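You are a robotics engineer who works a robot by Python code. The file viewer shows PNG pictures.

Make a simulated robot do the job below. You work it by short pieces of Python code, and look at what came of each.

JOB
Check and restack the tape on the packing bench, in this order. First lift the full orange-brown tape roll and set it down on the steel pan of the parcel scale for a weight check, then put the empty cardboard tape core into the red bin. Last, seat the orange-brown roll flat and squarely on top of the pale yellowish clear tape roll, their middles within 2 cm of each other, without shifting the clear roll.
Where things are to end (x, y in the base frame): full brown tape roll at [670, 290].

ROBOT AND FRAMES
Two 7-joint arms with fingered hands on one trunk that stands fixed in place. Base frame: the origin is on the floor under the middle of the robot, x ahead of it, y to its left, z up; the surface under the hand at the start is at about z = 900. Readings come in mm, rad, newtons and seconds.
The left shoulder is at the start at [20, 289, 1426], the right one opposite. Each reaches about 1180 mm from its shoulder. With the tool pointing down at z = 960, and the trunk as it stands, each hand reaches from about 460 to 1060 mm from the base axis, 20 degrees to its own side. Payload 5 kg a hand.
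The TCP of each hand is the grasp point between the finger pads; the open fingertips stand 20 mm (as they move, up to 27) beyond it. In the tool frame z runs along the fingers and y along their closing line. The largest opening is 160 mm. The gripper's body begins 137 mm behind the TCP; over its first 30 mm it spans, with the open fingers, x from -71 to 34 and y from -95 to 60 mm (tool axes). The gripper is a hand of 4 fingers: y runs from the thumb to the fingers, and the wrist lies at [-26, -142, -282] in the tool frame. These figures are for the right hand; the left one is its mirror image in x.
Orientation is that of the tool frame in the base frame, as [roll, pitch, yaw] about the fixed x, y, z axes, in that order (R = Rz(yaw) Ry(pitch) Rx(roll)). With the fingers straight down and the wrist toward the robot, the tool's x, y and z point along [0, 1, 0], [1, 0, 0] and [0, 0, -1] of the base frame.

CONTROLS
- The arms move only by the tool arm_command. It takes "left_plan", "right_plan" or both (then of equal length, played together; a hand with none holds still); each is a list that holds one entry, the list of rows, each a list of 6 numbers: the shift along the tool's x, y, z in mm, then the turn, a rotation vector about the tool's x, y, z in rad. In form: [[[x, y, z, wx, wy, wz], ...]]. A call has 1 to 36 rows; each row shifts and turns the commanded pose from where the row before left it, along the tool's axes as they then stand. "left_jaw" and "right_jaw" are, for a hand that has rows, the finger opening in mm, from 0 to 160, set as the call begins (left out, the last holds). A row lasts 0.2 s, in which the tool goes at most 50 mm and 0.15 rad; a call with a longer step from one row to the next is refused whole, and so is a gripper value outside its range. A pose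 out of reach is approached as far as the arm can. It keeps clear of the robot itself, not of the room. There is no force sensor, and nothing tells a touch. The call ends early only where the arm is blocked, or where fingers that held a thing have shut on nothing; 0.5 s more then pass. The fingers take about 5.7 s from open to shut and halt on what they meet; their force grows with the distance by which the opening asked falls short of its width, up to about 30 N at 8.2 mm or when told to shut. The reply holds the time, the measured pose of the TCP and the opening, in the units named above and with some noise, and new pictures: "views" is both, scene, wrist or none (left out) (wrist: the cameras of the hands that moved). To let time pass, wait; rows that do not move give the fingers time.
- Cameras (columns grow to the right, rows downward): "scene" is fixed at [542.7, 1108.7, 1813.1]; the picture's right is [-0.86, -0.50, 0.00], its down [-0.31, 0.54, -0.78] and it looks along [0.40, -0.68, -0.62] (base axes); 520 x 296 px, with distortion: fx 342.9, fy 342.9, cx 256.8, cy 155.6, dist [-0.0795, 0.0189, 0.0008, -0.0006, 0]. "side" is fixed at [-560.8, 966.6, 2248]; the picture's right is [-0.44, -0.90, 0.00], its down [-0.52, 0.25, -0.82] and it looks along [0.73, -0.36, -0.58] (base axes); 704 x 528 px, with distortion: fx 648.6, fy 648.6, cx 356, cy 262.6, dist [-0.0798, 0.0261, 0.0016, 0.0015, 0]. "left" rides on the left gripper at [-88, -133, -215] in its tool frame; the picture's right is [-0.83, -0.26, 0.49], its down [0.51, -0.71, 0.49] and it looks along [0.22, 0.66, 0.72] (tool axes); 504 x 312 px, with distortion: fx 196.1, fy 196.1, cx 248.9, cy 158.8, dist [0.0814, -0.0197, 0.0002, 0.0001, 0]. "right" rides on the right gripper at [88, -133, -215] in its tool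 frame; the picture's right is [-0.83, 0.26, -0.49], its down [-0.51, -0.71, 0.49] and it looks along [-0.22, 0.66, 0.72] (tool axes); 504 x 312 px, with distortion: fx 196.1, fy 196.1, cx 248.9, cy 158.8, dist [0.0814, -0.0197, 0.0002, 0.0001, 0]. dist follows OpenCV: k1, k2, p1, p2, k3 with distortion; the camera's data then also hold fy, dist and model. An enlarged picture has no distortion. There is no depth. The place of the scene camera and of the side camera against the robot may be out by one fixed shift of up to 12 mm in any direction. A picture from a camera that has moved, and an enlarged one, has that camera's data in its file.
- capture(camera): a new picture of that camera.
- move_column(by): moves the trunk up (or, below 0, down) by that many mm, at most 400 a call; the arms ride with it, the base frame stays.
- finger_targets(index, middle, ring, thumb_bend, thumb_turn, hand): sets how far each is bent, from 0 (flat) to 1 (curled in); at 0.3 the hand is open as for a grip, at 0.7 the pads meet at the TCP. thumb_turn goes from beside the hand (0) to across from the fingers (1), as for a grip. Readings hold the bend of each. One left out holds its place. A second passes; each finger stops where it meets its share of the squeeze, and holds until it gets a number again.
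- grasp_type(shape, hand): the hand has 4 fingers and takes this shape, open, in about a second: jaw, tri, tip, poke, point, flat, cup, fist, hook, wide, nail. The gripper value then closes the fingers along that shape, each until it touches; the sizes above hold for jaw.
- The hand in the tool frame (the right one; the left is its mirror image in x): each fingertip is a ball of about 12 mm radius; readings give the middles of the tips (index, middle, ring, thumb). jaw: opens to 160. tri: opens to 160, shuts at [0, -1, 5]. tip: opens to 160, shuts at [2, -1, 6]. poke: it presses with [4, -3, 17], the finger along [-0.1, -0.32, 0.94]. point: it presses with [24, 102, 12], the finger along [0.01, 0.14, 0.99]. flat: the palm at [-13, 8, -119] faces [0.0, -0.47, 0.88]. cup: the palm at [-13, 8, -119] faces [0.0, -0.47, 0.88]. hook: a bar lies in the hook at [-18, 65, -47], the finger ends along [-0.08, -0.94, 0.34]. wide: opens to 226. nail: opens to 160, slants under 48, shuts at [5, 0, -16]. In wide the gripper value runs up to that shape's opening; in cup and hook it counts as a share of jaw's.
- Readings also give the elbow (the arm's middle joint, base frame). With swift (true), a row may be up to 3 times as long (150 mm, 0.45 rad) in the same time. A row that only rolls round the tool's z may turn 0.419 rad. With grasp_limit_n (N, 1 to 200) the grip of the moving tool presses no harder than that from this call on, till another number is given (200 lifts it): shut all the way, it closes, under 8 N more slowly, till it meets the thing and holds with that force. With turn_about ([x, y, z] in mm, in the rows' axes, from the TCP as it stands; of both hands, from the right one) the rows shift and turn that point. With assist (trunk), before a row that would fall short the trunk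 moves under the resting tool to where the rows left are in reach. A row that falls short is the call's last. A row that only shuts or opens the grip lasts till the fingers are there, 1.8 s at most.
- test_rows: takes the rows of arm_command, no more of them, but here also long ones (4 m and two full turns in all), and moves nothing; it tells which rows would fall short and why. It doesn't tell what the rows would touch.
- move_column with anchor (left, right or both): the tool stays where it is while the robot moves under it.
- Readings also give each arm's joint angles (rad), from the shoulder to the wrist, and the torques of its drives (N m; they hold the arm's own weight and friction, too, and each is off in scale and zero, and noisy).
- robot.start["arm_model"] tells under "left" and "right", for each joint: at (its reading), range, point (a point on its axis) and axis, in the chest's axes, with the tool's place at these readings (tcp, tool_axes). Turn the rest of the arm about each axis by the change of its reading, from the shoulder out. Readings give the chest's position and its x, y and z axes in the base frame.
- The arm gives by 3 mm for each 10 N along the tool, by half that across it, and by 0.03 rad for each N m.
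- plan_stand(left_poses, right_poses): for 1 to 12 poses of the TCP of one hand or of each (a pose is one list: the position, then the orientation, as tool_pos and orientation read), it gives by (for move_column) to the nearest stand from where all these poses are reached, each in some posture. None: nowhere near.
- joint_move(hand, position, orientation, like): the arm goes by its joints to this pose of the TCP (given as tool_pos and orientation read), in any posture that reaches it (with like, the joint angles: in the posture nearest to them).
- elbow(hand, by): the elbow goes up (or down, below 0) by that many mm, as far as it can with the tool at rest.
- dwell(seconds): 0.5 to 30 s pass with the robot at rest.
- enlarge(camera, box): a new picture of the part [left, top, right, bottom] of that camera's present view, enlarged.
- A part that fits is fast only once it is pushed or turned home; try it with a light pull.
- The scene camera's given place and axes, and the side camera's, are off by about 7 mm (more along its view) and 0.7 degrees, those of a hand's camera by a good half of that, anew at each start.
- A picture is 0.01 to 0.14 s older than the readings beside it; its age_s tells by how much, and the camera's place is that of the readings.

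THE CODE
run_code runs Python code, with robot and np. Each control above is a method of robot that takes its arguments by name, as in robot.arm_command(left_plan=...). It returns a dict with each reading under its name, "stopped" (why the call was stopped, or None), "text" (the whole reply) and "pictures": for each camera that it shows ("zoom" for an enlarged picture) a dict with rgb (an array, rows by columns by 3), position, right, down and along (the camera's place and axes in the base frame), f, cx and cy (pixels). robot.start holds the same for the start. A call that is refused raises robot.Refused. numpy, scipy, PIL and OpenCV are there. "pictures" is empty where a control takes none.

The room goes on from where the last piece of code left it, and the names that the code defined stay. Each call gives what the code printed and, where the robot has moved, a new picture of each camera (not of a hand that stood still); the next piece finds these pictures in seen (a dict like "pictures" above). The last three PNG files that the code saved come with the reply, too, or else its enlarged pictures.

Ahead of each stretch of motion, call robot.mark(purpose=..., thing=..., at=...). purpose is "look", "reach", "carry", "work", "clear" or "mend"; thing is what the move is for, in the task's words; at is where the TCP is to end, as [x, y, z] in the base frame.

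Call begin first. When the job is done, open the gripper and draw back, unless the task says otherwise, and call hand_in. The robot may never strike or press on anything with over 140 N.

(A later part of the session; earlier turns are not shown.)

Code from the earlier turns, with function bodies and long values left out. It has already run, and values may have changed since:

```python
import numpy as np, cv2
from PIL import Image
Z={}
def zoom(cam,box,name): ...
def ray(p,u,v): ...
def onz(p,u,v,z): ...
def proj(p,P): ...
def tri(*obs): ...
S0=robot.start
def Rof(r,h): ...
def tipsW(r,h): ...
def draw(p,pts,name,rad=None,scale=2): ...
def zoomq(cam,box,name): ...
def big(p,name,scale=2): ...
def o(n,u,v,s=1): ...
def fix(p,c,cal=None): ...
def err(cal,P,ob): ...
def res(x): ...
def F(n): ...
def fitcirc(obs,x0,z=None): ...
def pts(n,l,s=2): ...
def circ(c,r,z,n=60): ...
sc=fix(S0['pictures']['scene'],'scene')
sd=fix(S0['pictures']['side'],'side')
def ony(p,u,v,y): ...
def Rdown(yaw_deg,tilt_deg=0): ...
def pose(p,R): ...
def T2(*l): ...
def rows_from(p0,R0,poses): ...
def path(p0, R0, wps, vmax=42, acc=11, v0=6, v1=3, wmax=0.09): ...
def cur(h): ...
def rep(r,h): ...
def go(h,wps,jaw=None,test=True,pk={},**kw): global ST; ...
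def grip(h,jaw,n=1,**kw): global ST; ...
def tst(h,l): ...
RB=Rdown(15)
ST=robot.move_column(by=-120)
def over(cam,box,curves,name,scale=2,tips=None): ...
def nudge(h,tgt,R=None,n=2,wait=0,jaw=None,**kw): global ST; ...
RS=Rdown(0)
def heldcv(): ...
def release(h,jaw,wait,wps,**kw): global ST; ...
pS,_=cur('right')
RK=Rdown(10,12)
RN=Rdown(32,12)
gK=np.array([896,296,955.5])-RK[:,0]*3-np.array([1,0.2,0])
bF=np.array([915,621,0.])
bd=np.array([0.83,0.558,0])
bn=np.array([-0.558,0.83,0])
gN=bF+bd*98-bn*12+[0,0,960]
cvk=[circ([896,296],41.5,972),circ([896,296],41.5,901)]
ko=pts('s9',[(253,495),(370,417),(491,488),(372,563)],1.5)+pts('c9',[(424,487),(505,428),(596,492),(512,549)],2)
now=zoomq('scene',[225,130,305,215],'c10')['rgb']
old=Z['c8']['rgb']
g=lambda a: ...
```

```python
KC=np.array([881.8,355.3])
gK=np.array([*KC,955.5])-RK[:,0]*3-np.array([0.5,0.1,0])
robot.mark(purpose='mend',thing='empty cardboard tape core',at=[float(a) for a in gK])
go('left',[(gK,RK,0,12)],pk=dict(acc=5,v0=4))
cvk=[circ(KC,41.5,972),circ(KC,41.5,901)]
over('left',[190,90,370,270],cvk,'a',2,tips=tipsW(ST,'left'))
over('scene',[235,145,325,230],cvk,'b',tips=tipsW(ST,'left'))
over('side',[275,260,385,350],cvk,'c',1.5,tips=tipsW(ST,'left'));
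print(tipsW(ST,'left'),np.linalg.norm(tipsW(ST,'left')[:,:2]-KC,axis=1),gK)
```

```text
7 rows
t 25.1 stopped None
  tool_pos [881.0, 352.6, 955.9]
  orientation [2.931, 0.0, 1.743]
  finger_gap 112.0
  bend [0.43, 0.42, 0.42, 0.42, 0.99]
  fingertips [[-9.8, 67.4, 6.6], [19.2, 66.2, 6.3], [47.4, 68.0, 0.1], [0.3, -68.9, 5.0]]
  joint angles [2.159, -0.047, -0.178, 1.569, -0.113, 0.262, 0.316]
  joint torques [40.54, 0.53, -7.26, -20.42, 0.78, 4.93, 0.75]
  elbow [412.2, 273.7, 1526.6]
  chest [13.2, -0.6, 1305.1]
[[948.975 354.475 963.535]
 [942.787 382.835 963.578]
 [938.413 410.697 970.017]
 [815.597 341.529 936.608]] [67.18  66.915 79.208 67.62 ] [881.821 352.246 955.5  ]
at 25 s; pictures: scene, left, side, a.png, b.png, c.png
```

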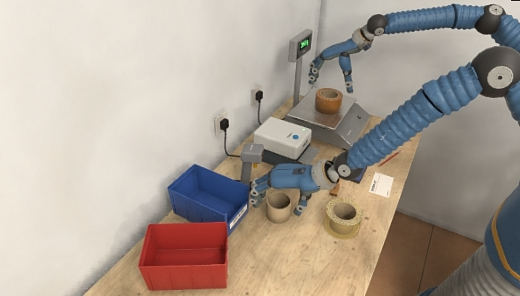

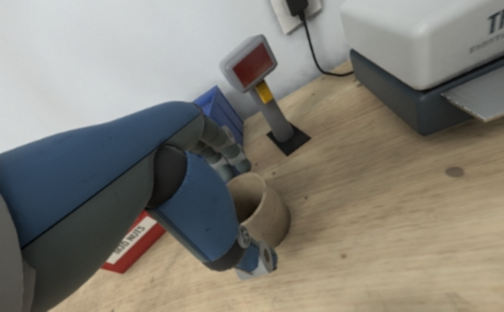

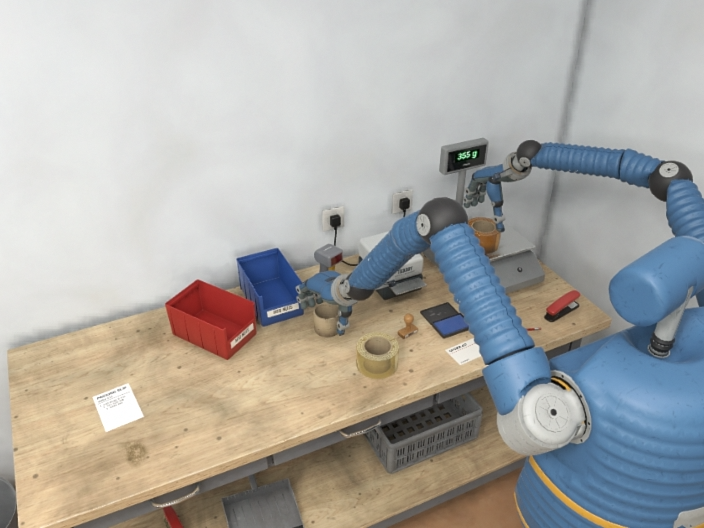

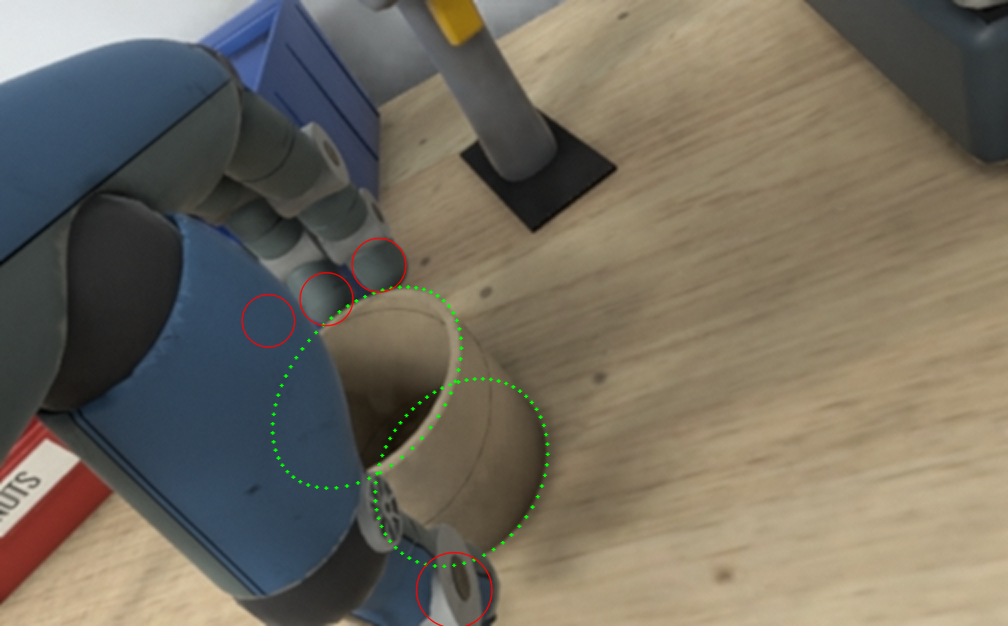

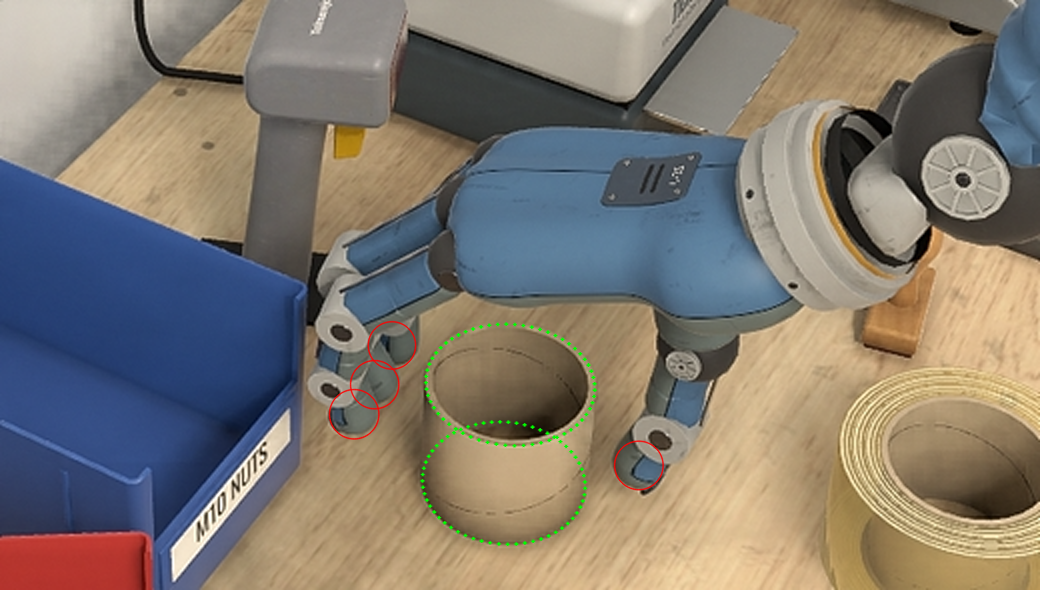

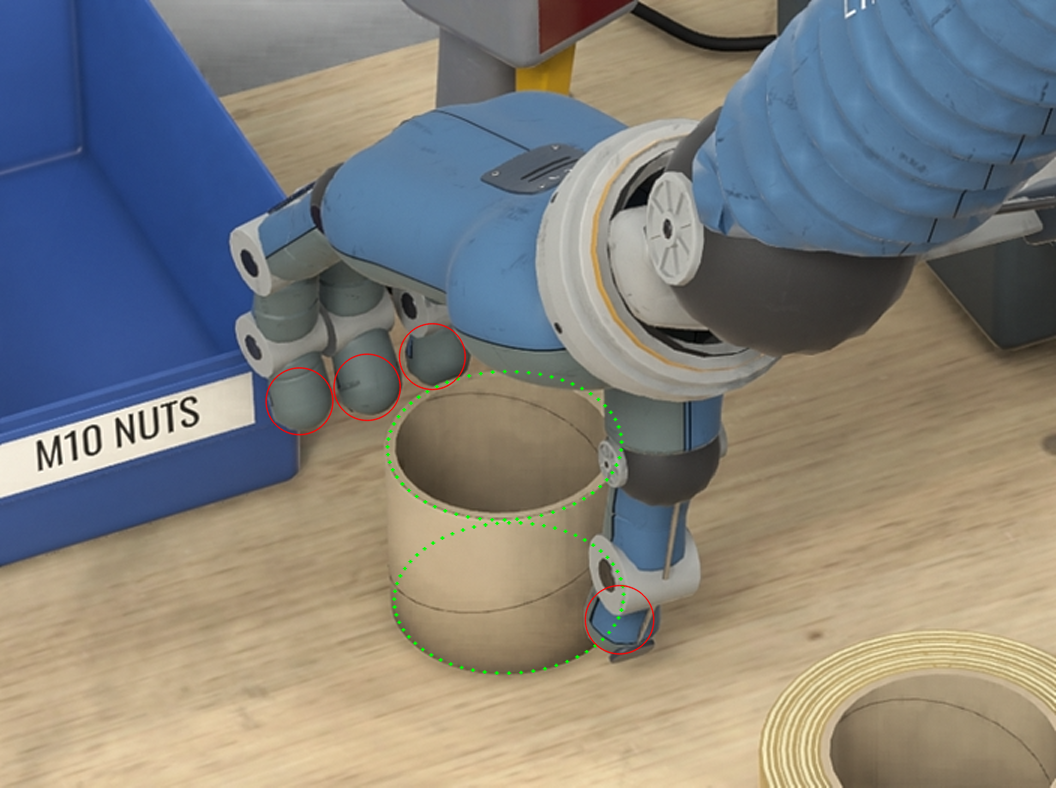

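```python
robot.mark(purpose='reach',thing='empty cardboard tape core',at=[float(a) for a in gK+[0,0,-3]])
nudge('left',gK+[0,0,-3],n=1,wait=7,jaw=70,grasp_limit_n=10)
over('left',[190,90,370,270],cvk,'a',2,tips=tipsW(ST,'left'))
over('scene',[235,145,325,230],cvk,'b',tips=tipsW(ST,'left'))
over('side',[275,260,385,350],cvk,'c',1.5,tips=tipsW(ST,'left'));
print(tipsW(ST,'left'),np.linalg.norm(tipsW(ST,'left')[:,:2]-KC,axis=1),gK)
```

```text
t 26.8 stopped None
  tool_pos [880.9, 352.6, 953.1]
  orientation [2.931, -0.002, 1.745]
  finger_gap 77.1
  bend [0.51, 0.51, 0.54, 0.51, 1.0]
  fingertips [[-11.2, 49.5, 5.9], [19.6, 49.7, 6.5], [48.0, 44.4, -0.1], [-0.7, -55.5, 3.6]]
  joint angles [2.152, -0.049, -0.18, 1.564, -0.112, 0.262, 0.316]
  joint torques [40.8, -0.89, -6.55, -20.85, 0.72, 5.06, 0.68]
  elbow [412.5, 274.9, 1521.5]
  chest [13.2, -0.8, 1305.0]
[[931.731 350.164 957.655]
 [926.709 380.555 957.172]
 [915.325 407.377 962.575]
 [828.305 342.664 937.976]] [50.195 51.523 61.935 54.967] [881.821 352.246 955.5  ]
at 27 s; pictures: scene, left, side, a.png, b.png, c.png
```

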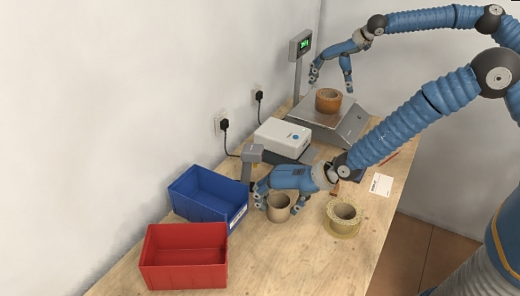

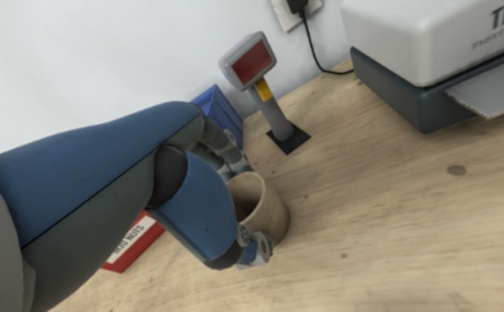

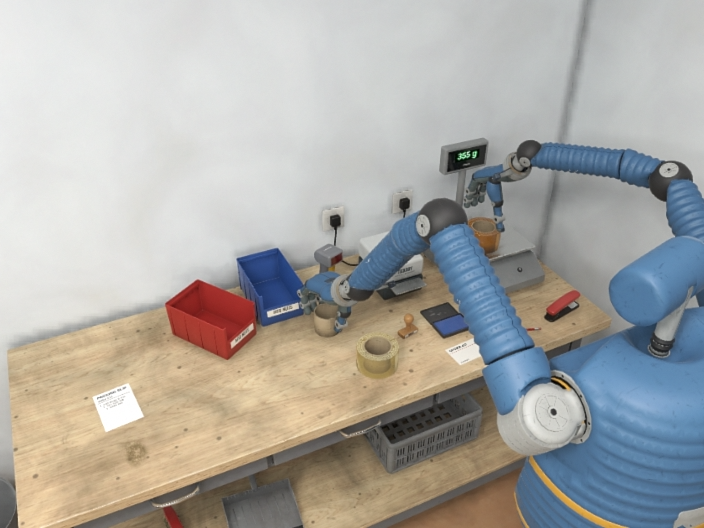

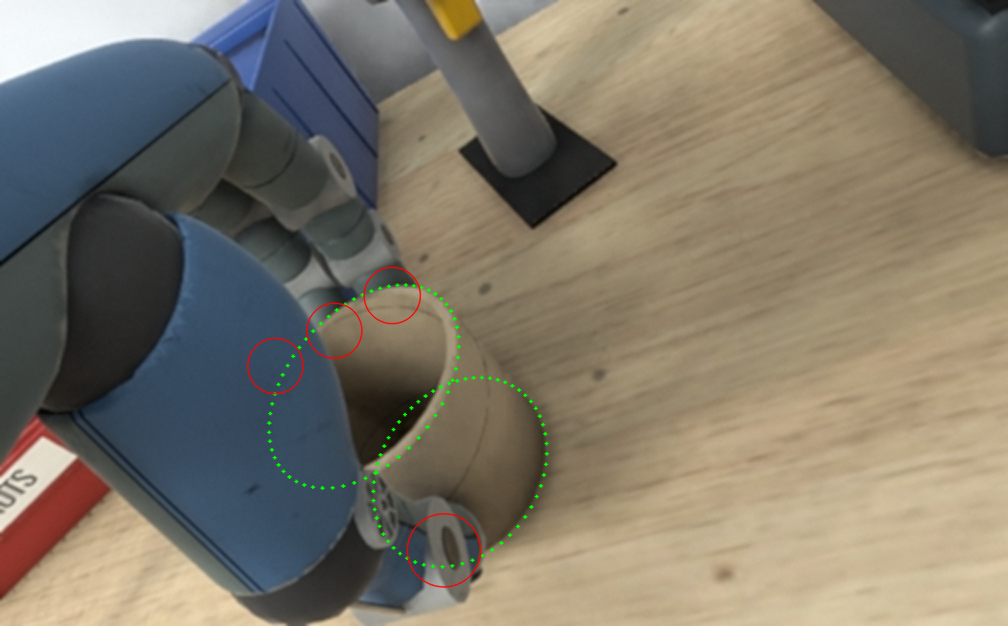

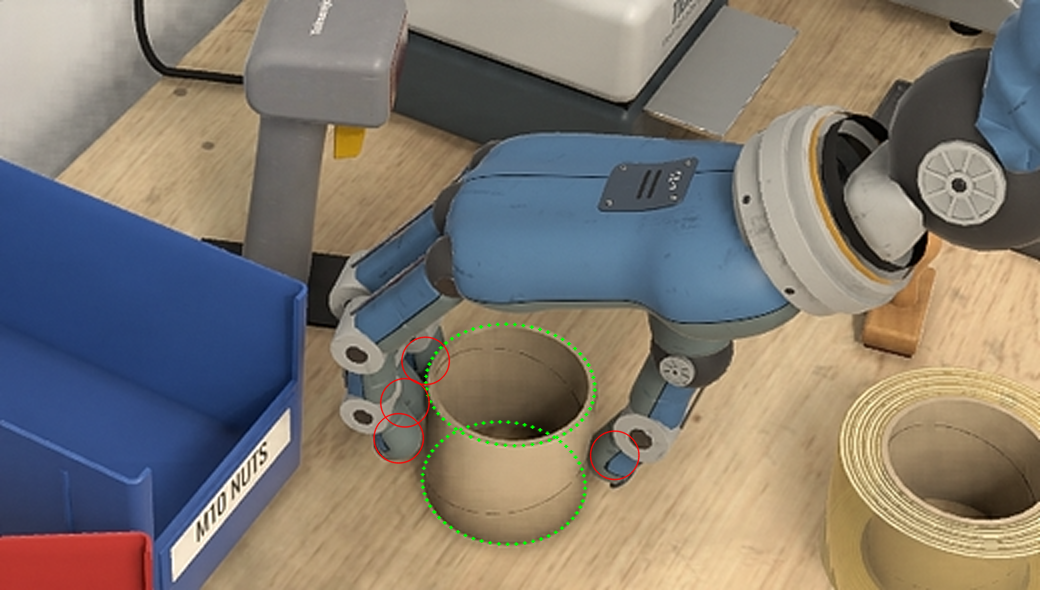

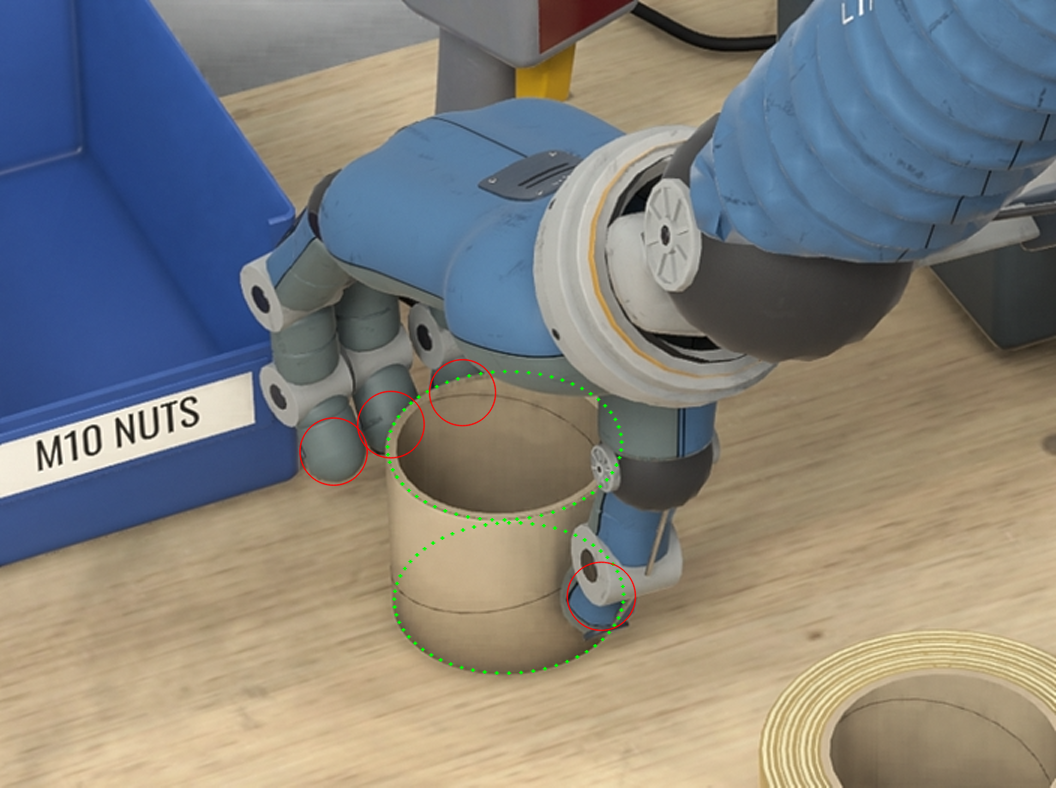

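```python
gK_meas,RK_meas=cur('left')
pb,pc=fix(Z['tmp_b'],'scene'),fix(Z['tmp_c'],'side')
H=Rdown(10)
for n,a,b in [('tIP',(646,439),(588,567)),('tMCP',(677,372),(603,468)),('rPIP',(357,354),(261,299)),('rDIP',(358,415),(277,397))]:
    P,e=tri((pb,a[0]/2,a[1]/2),(pc,b[0]/1.5,b[1]/1.5));print(n,(P-gK_meas)@H,e)
gN=bF+bd*104-bn*12+[0,0,958];print(gN)
tst('left',[(gK_meas+[-20,10,165],RK),(gN+[0,0,150],RN),(gN+[0,0,70],RN),(gN+[0,0,-5],RN)])
robot.mark(purpose='carry',thing='empty cardboard tape core into the red bin',at=[float(a) for a in gN])
go('left',[(gK_meas+[-20,10,170],RK,(100,120),30),(gN+[0,0,150],RN,0,32)],pk=dict(acc=8))
def corecv():
    p,R=cur('left')
    return [p+((circ(KC,41.5,z)-gK_meas)@RK_meas)@R.T for z in (972,901)]
def seg(a,b,n=25): return np.linspace(a,b,n)
BC=np.array([[1066.4,809.8,1025],[1144.6,688,1025],[956.5,562.5,1025],[873.9,679.2,1025]])
bincv=[seg(BC[i],BC[(i+1)%4]) for i in range(4)]
over('left',[170,90,390,312],corecv()+bincv,'a',2)
over('scene',[120,150,290,296],corecv()+bincv,'b')
over('side',[140,215,330,375],corecv()+bincv,'c',1.5);
print(ST['right_tool_pos'])
```

```text
tIP [ 16.569 -71.509 -19.5  ] [0.3, 0.3]
tMCP [ 17.344 -82.238 -70.3  ] [0.4, 0.4]
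rPIP [ 64.882  58.759 -76.3  ] [0.2, 0.2]
rDIP [ 59.941  59.716 -29.9  ] [0.6, 0.6]
[1008.016  669.072  958.   ]
left hand would fall short: row 4 (row 4: the arm is stretched; short by 19.0 mm and 0.0 rad; the last pose is in reach with the trunk moved by -50.0 mm; with assist the robot looks for a place from which the rows are in reach)
left fingertips at the last pose, as now bent (base frame): [[1057.0, 686.0, 956.0], [1041.0, 711.0, 955.0], [1020.0, 732.0, 961.0], [964.0, 640.0, 936.0]]
19 rows
t 31.6 stopped None
  tool_pos [1008.3, 670.7, 1105.9]
  orientation [2.939, 0.0, 2.132]
  finger_gap 76.9
  bend [0.51, 0.51, 0.54, 0.51, 1.0]
  fingertips [[-11.2, 49.5, 5.9], [19.6, 49.7, 6.5], [48.0, 44.4, -0.1], [-0.7, -55.5, 3.6]]
  joint angles [1.901, 0.314, -0.216, 0.518, -0.15, -0.534, 0.342]
  joint torques [46.68, -5.85, -2.02, -29.01, 0.08, 4.93, 0.74]
  elbow [428.8, 433.2, 1411.8]
  chest [13.9, 2.0, 1304.9]
[946.5, -257.9, 1127.3]
at 32 s; pictures: scene, left, side, a.png, b.png, c.png
```

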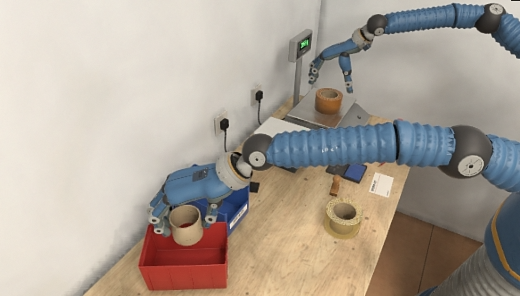

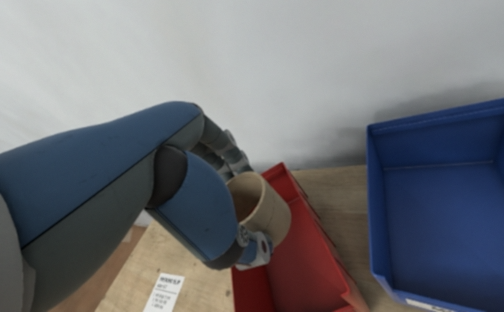

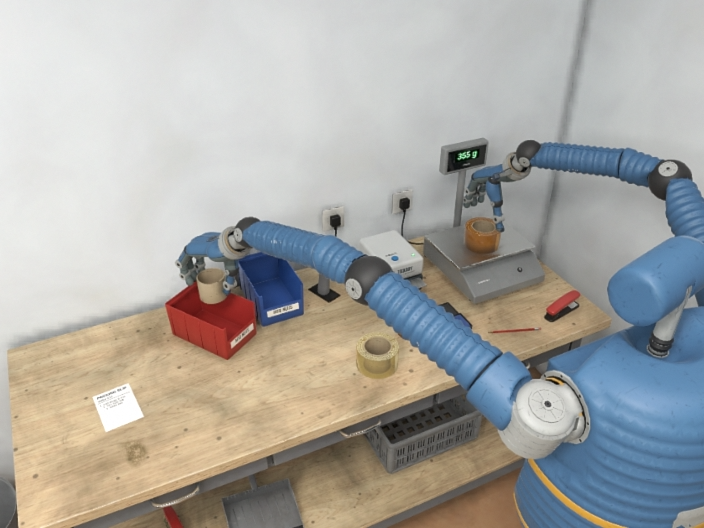

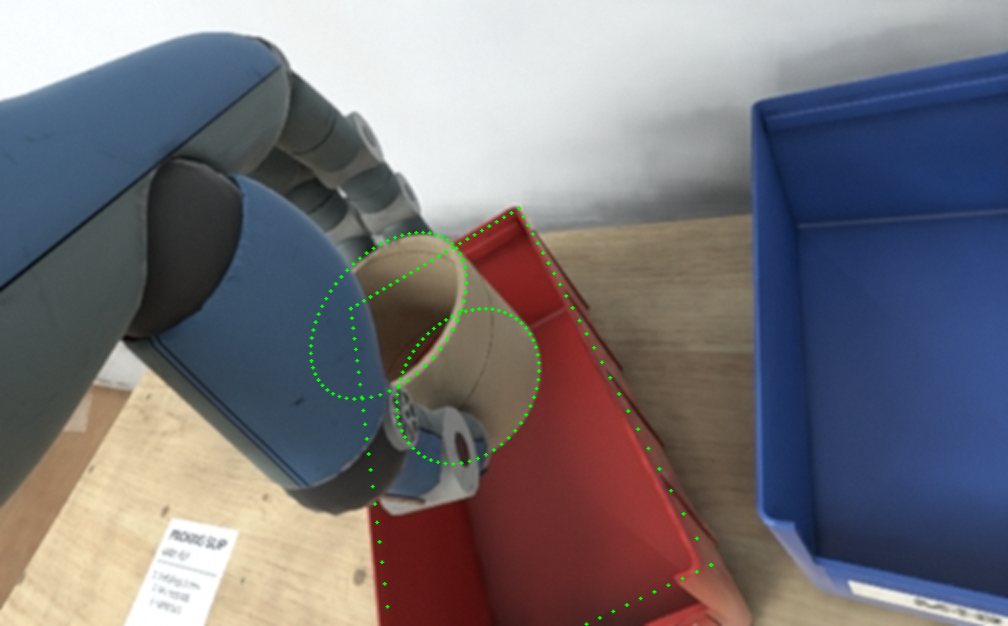

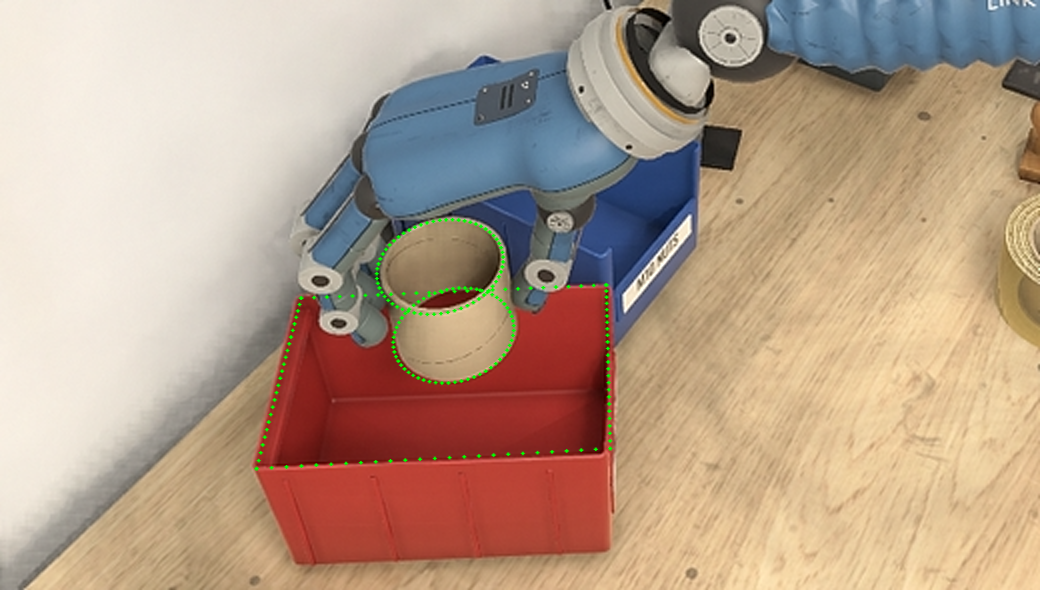

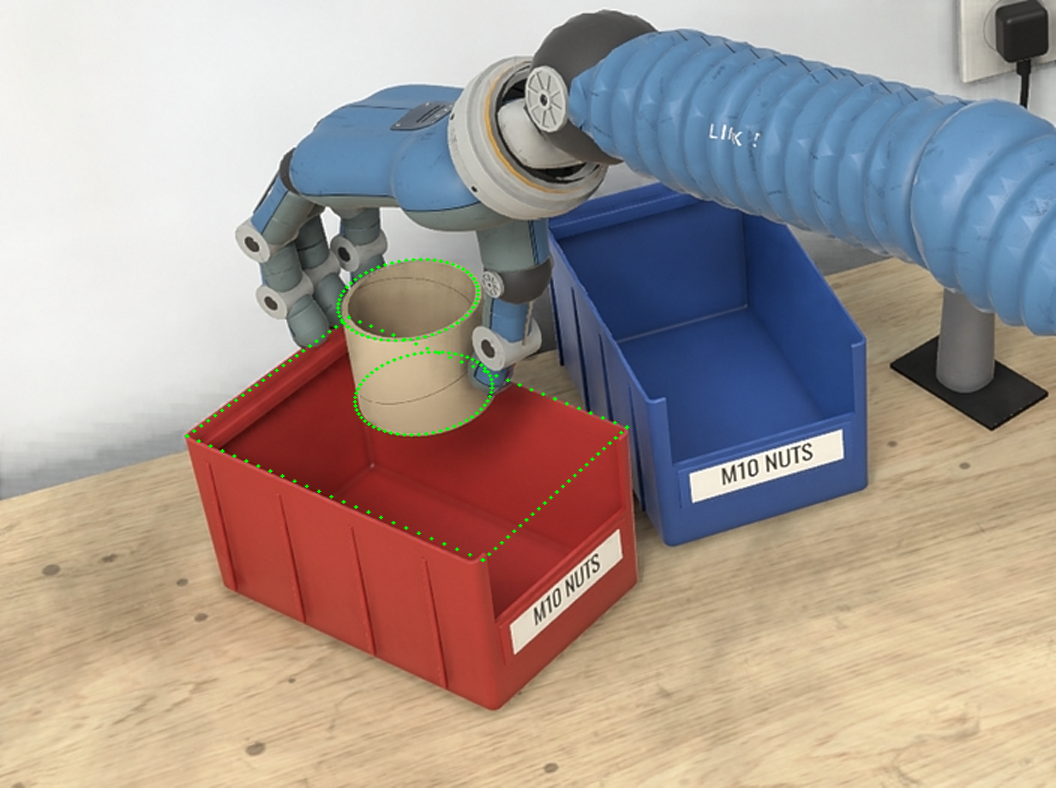

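```python
pa,pb,pc=fix(Z['tmp_a'],'left'),fix(Z['tmp_b'],'scene'),fix(Z['tmp_c'],'side')
print('floor corner',tri((pa,567/2,310/2),(pb,332/2,400/2),(pc,372/1.5,466/1.5)))
dz=np.array([0,0,60]);tst('left',[(gN+[0,0,40],RN),(gN+[0,0,-5],RN)])
tst('right',[([946,-258,1064],RS),([940,-250,1135],RS),([740,90,1130],Rdown(10)),([670,290,1100],RB),([670,292,1030],RB),([670,292,1120],RB),([650,50,1170],Rdown(5))]);dz=np.zeros(3)
ST=robot.move_column(by=-60);rep(ST,'left');print(ST['right_tool_pos'])
go('left',[(gN+[0,0,2],RN,0,16)],pk=dict(acc=6,v1=2))
print('core bottom',corecv()[1][:,2].min(),corecv()[1][:,2].max())
over('left',[170,90,390,312],corecv()+bincv,'a',2)
over('scene',[120,150,290,296],corecv()+bincv,'b')
over('side',[140,215,330,375],corecv()+bincv,'c',1.5);
```

```text
floor corner (array([1129.7,  693.5,  914.7]), [1.9, 3.3, 2.5])
every row is in reach
left fingertips at the last pose, as now bent (base frame): [[1057.0, 684.0, 1019.0], [1041.0, 710.0, 1018.0], [1020.0, 731.0, 1023.0], [964.0, 639.0, 998.0]]
every row is in reach
right fingertips at the last pose, as now bent (base frame): [[736.0, 68.0, 1222.0], [739.0, 37.0, 1222.0], [742.0, 9.0, 1228.0], [562.0, 42.0, 1224.0]]
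t 33.1 stopped None
  tool_pos [1008.0, 669.5, 1047.4]
  orientation [2.939, 0.0, 2.132]
  finger_gap 76.9
  bend [0.51, 0.51, 0.54, 0.51, 1.0]
  fingertips [[-11.2, 49.5, 5.9], [19.6, 49.7, 6.5], [48.0, 44.4, -0.1], [-0.7, -55.5, 3.6]]
  joint angles [1.899, 0.323, -0.182, 0.503, -0.195, -0.546, 0.356]
  joint torques [46.54, -6.17, -1.29, -28.73, 0.06, 4.99, 0.56]
  elbow [430.1, 435.4, 1349.5]
  chest [12.3, 2.8, 1243.7]
[945.9, -258.3, 1068.8]
8 rows
t 35.9 stopped None
  tool_pos [1006.2, 666.3, 961.0]
  orientation [2.934, 0.0, 2.124]
  finger_gap 77.2
  bend [0.51, 0.52, 0.54, 0.51, 1.0]
  fingertips [[-10.5, 49.1, 6.8], [19.0, 50.3, 5.7], [48.0, 44.4, -0.1], [-0.7, -55.5, 3.6]]
  joint angles [1.819, 0.316, -0.194, 0.562, -0.19, -0.407, 0.394]
  joint torques [47.71, -3.7, -3.17, -28.87, 0.01, 5.01, 0.71]
  elbow [437.0, 433.5, 1316.7]
  chest [12.7, 2.7, 1243.5]
core bottom 908.7417029890264 909.0408356812113
at 36 s; pictures: scene, right, left, side, a.png, b.png, c.png
```

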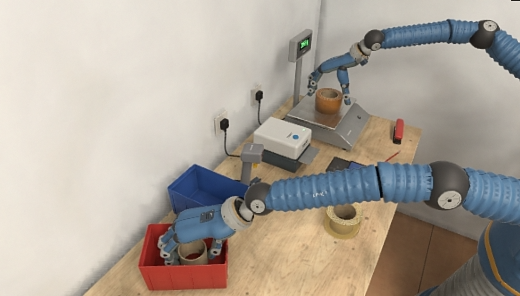

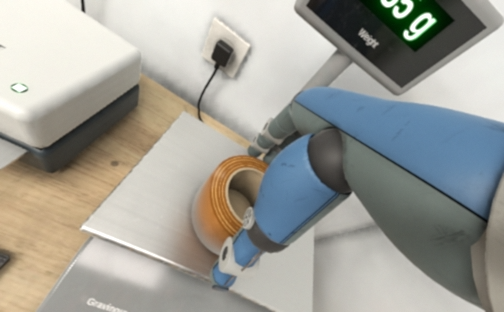

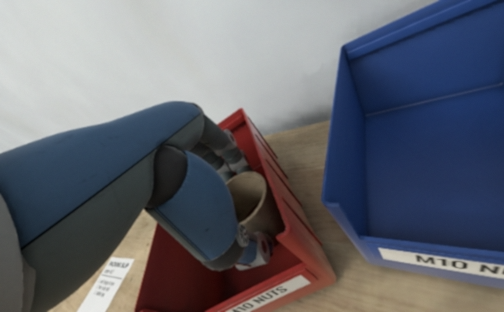

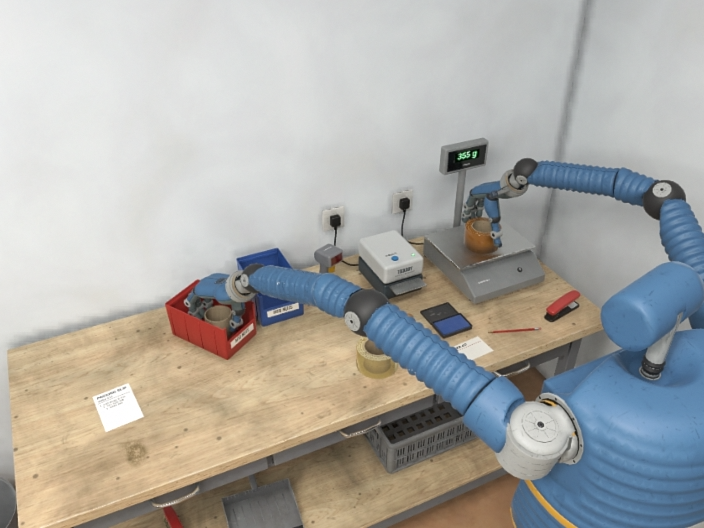

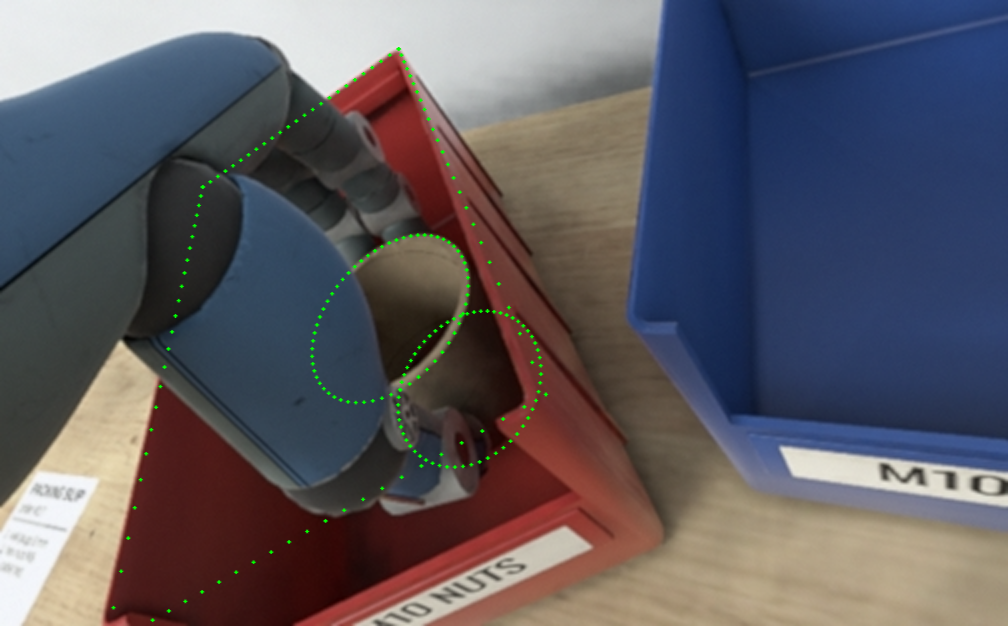

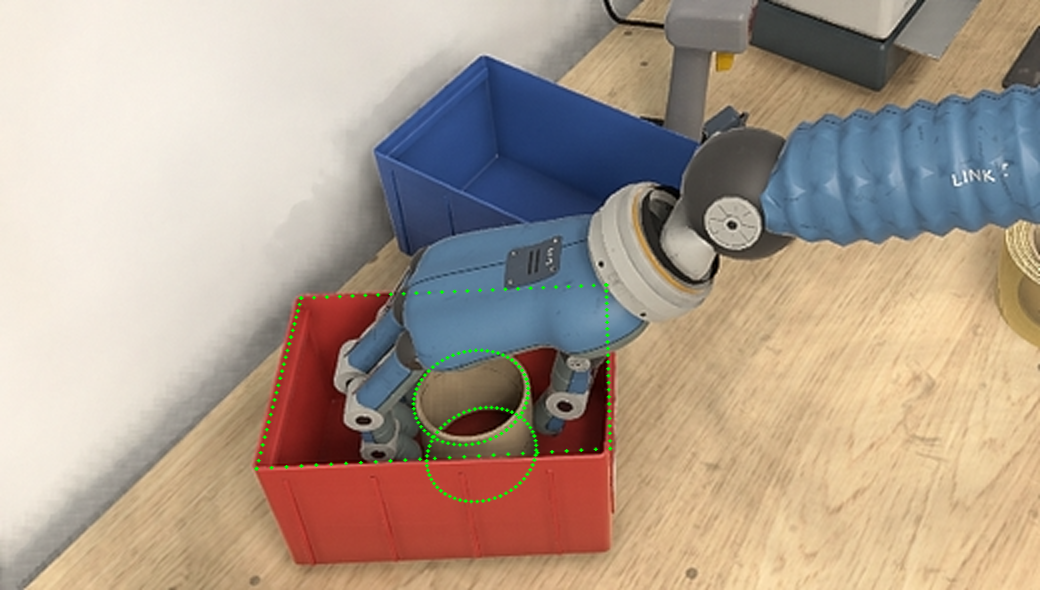

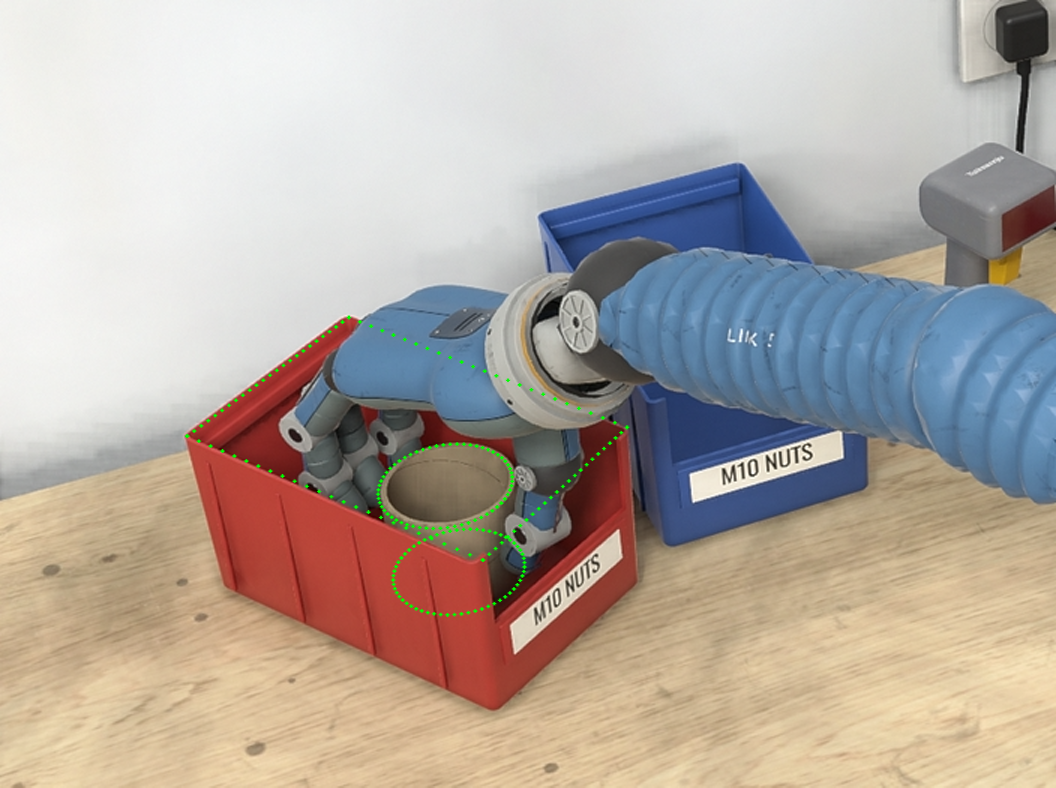

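```python
p,R=cur('left')
nudge('left',p+[0.8,0.8,-4.5],n=2)
print('core bottom',corecv()[1][:,2].min(),corecv()[1][:,2].max())
over('left',[170,90,390,312],corecv(),'a',2)
over('side',[160,260,280,365],corecv(),'c',1.5);
p,R=cur('left')
tst('left',[(p+[0,0,60],R),(p+[-5,-3,130],R),([800,640,1130],Rdown(25,8))])
```

```text
t 36.9 stopped None
  tool_pos [1009.7, 667.6, 955.9]
  orientation [2.934, 0.0, 2.124]
  finger_gap 77.2
  bend [0.51, 0.51, 0.54, 0.51, 1.0]
  fingertips [[-10.5, 49.1, 6.8], [19.0, 50.3, 5.7], [48.0, 44.4, -0.1], [-0.7, -55.5, 3.6]]
  joint angles [1.796, 0.321, -0.185, 0.525, -0.187, -0.422, 0.389]
  joint torques [45.38, -3.1, -1.23, -27.64, 0.17, 4.76, 0.54]
  elbow [438.0, 437.6, 1306.3]
  chest [12.5, 2.7, 1243.6]
core bottom 903.6417029890264 903.9408356812113
every row is in reach
left fingertips at the last pose, as now bent (base frame): [[848.0, 650.0, 1129.0], [836.0, 678.0, 1129.0], [817.0, 701.0, 1134.0], [750.0, 616.0, 1116.0]]
at 37 s; pictures: scene, left, side, a.png, c.png
```

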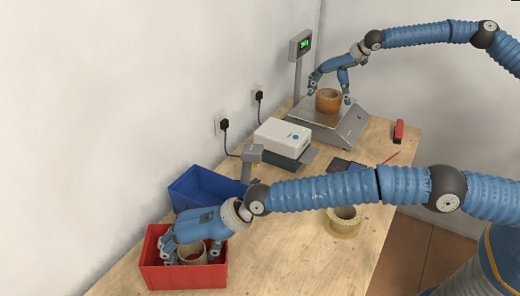

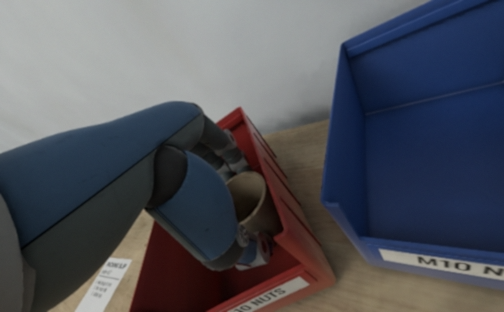

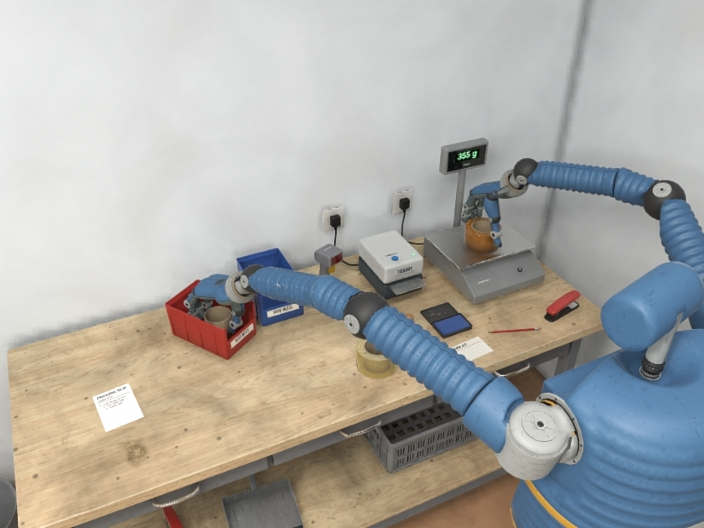

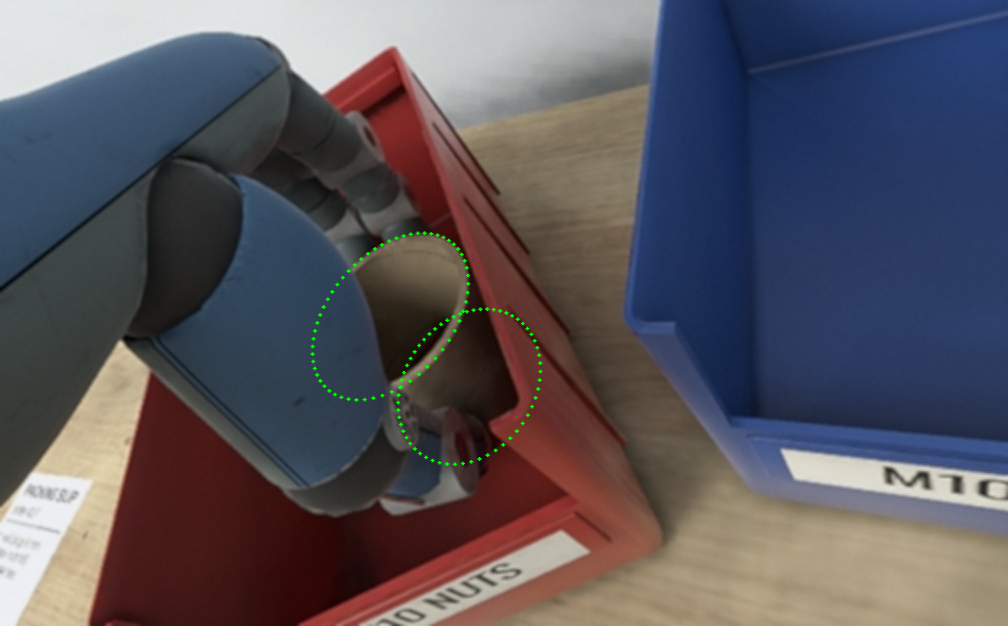

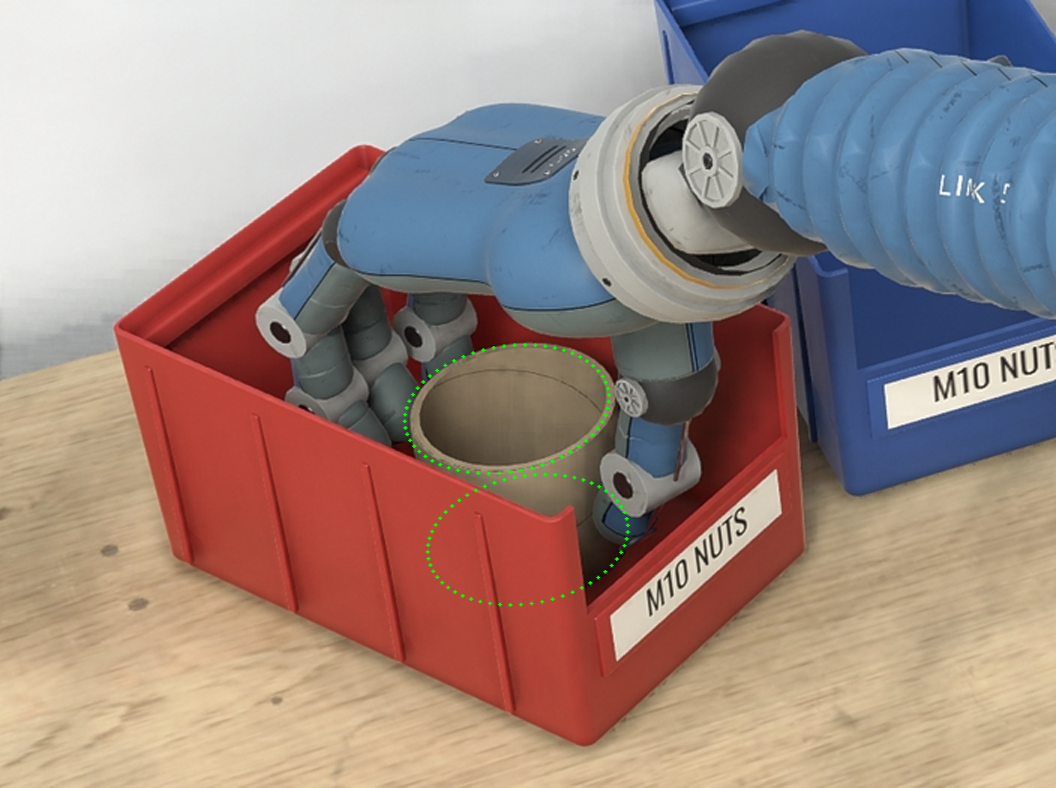

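```python
def elbow_of(W,Sh=np.array([22,289,1245.])):
    d=W-Sh;L=np.linalg.norm(d);a=(448.5**2-414**2+L*L)/(2*L);h=np.sqrt(max(448.5**2-a*a,0));d=d/L
    up=np.array([0,0,1.])-d[2]*d;up/=np.linalg.norm(up);return Sh+a*d+h*up
def clear_of(cam,T,ptsr):
    m=1e9
    for t in T:
        d=t-cam;d/=np.linalg.norm(d)
        for P,r in ptsr:
            v=P-cam;m=min(m,np.linalg.norm(v-(v@d)*d)-r)
    return round(m)
T=np.vstack([circ([670,290],60,1045,8),circ([670,290],60,973,8)])
for xyz,yaw in [((900,620,1090),32),((850,600,1090),30),((850,600,1180),30),((900,620,1200),30),((800,680,1090),30),((800,780,1090),35),((760,850,1090),40),((700,700,1090),30),((700,800,1090),35),((650,650,1090),25)]:
    R=Rdown(yaw,12);P=np.array(xyz,float);W=P+R@[26,-142,-282];E=elbow_of(W);Sh=np.array([22,289,1245.])
    body=[(a,62) for a in seg(Sh,E,8)]+[(a,45) for a in seg(E,W,8)]+[(a,45) for a in seg(W,P+R@[20,30,-120],4)]
    print(xyz,yaw,'side',clear_of(sd['position'],T,body),'scene',clear_of(sc['position'],T,body),E.round(),W.round())
```

```text
(900, 620, 1090) 32 side 24 scene 13 [ 364.  411. 1508.] [ 719.  537. 1336.]
(850, 600, 1090) 30 side 44 scene -8 [ 332.  402. 1549.] [ 666.  524. 1336.]
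(850, 600, 1180) 30 side 62 scene 49 [ 304.  392. 1578.] [ 666.  524. 1426.]
(900, 620, 1200) 30 side 40 scene 83 [ 338.  405. 1542.] [ 716.  544. 1446.]
(800, 680, 1090) 30 side 24 scene -40 [ 307.  440. 1557.] [ 616.  604. 1336.]
(800, 780, 1090) 35 side -19 scene -36 [ 315.  484. 1523.] [ 623.  688. 1336.]
(760, 850, 1090) 40 side -38 scene -8 [ 301.  511. 1517.] [ 592.  743. 1336.]
(700, 700, 1090) 30 side 29 scene -20 [ 251.  444. 1598.] [ 516.  624. 1336.]
(700, 800, 1090) 35 side -8 scene 25 [ 260.  488. 1569.] [ 523.  708. 1336.]
(650, 650, 1090) 25 side 5 scene -6 [ 217.  423. 1626.] [ 460.  590. 1336.]
at 37 s; pictures: none, as the robot has not moved
```

```python
p,R=cur('left');coreN=corecv()
robot.mark(purpose='clear',thing='empty cardboard tape core in the red bin',at=[895,605,1135])
release('left',96,4,[(p+[0,0,60],R,0,14),(p+[0,0,150],R,(45,50),22),([895,605,1135],R,0,30)])
over('left',[120,60,390,312],coreN+bincv,'a',2)
over('scene',[120,190,260,296],coreN+bincv,'b')
over('side',[160,260,280,365],coreN+bincv,'c',1.5);
print(cur('right'))
```

```text
19 every row is in reach
left fingertips at the last pose, as n
t 42.0 stopped None
  tool_pos [893.9, 605.7, 1132.2]
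  orientation [2.928, 0.002, 2.125]
  finger_gap 95.3
  bend [0.46, 0.46, 0.46, 0.47, 1.0]
  fingertips [[-10.4, 60.1, 6.0], [20.4, 59.5, 6.1], [47.4, 61.0, -0.2], [0.2, -61.6, 4.6]]
  joint angles [2.384, 0.15, -0.353, 1.286, -0.223, -0.251, 0.452]
  joint torques [38.13, -10.57, -5.12, -27.26, 0.27, 4.76, 0.6]
  elbow [346.0, 372.2, 1545.3]
  chest [11.3, 2.4, 1243.2]
(array([ 946.4, -258.3, 1068. ]), array([[-0.002,  1.   ,  0.002],
       [ 1.   ,  0.002,  0.   ],
       [ 0.   ,  0.002, -1.   ]]))
at 42 s; pictures: scene, left, side, a.png, b.png, c.png
```

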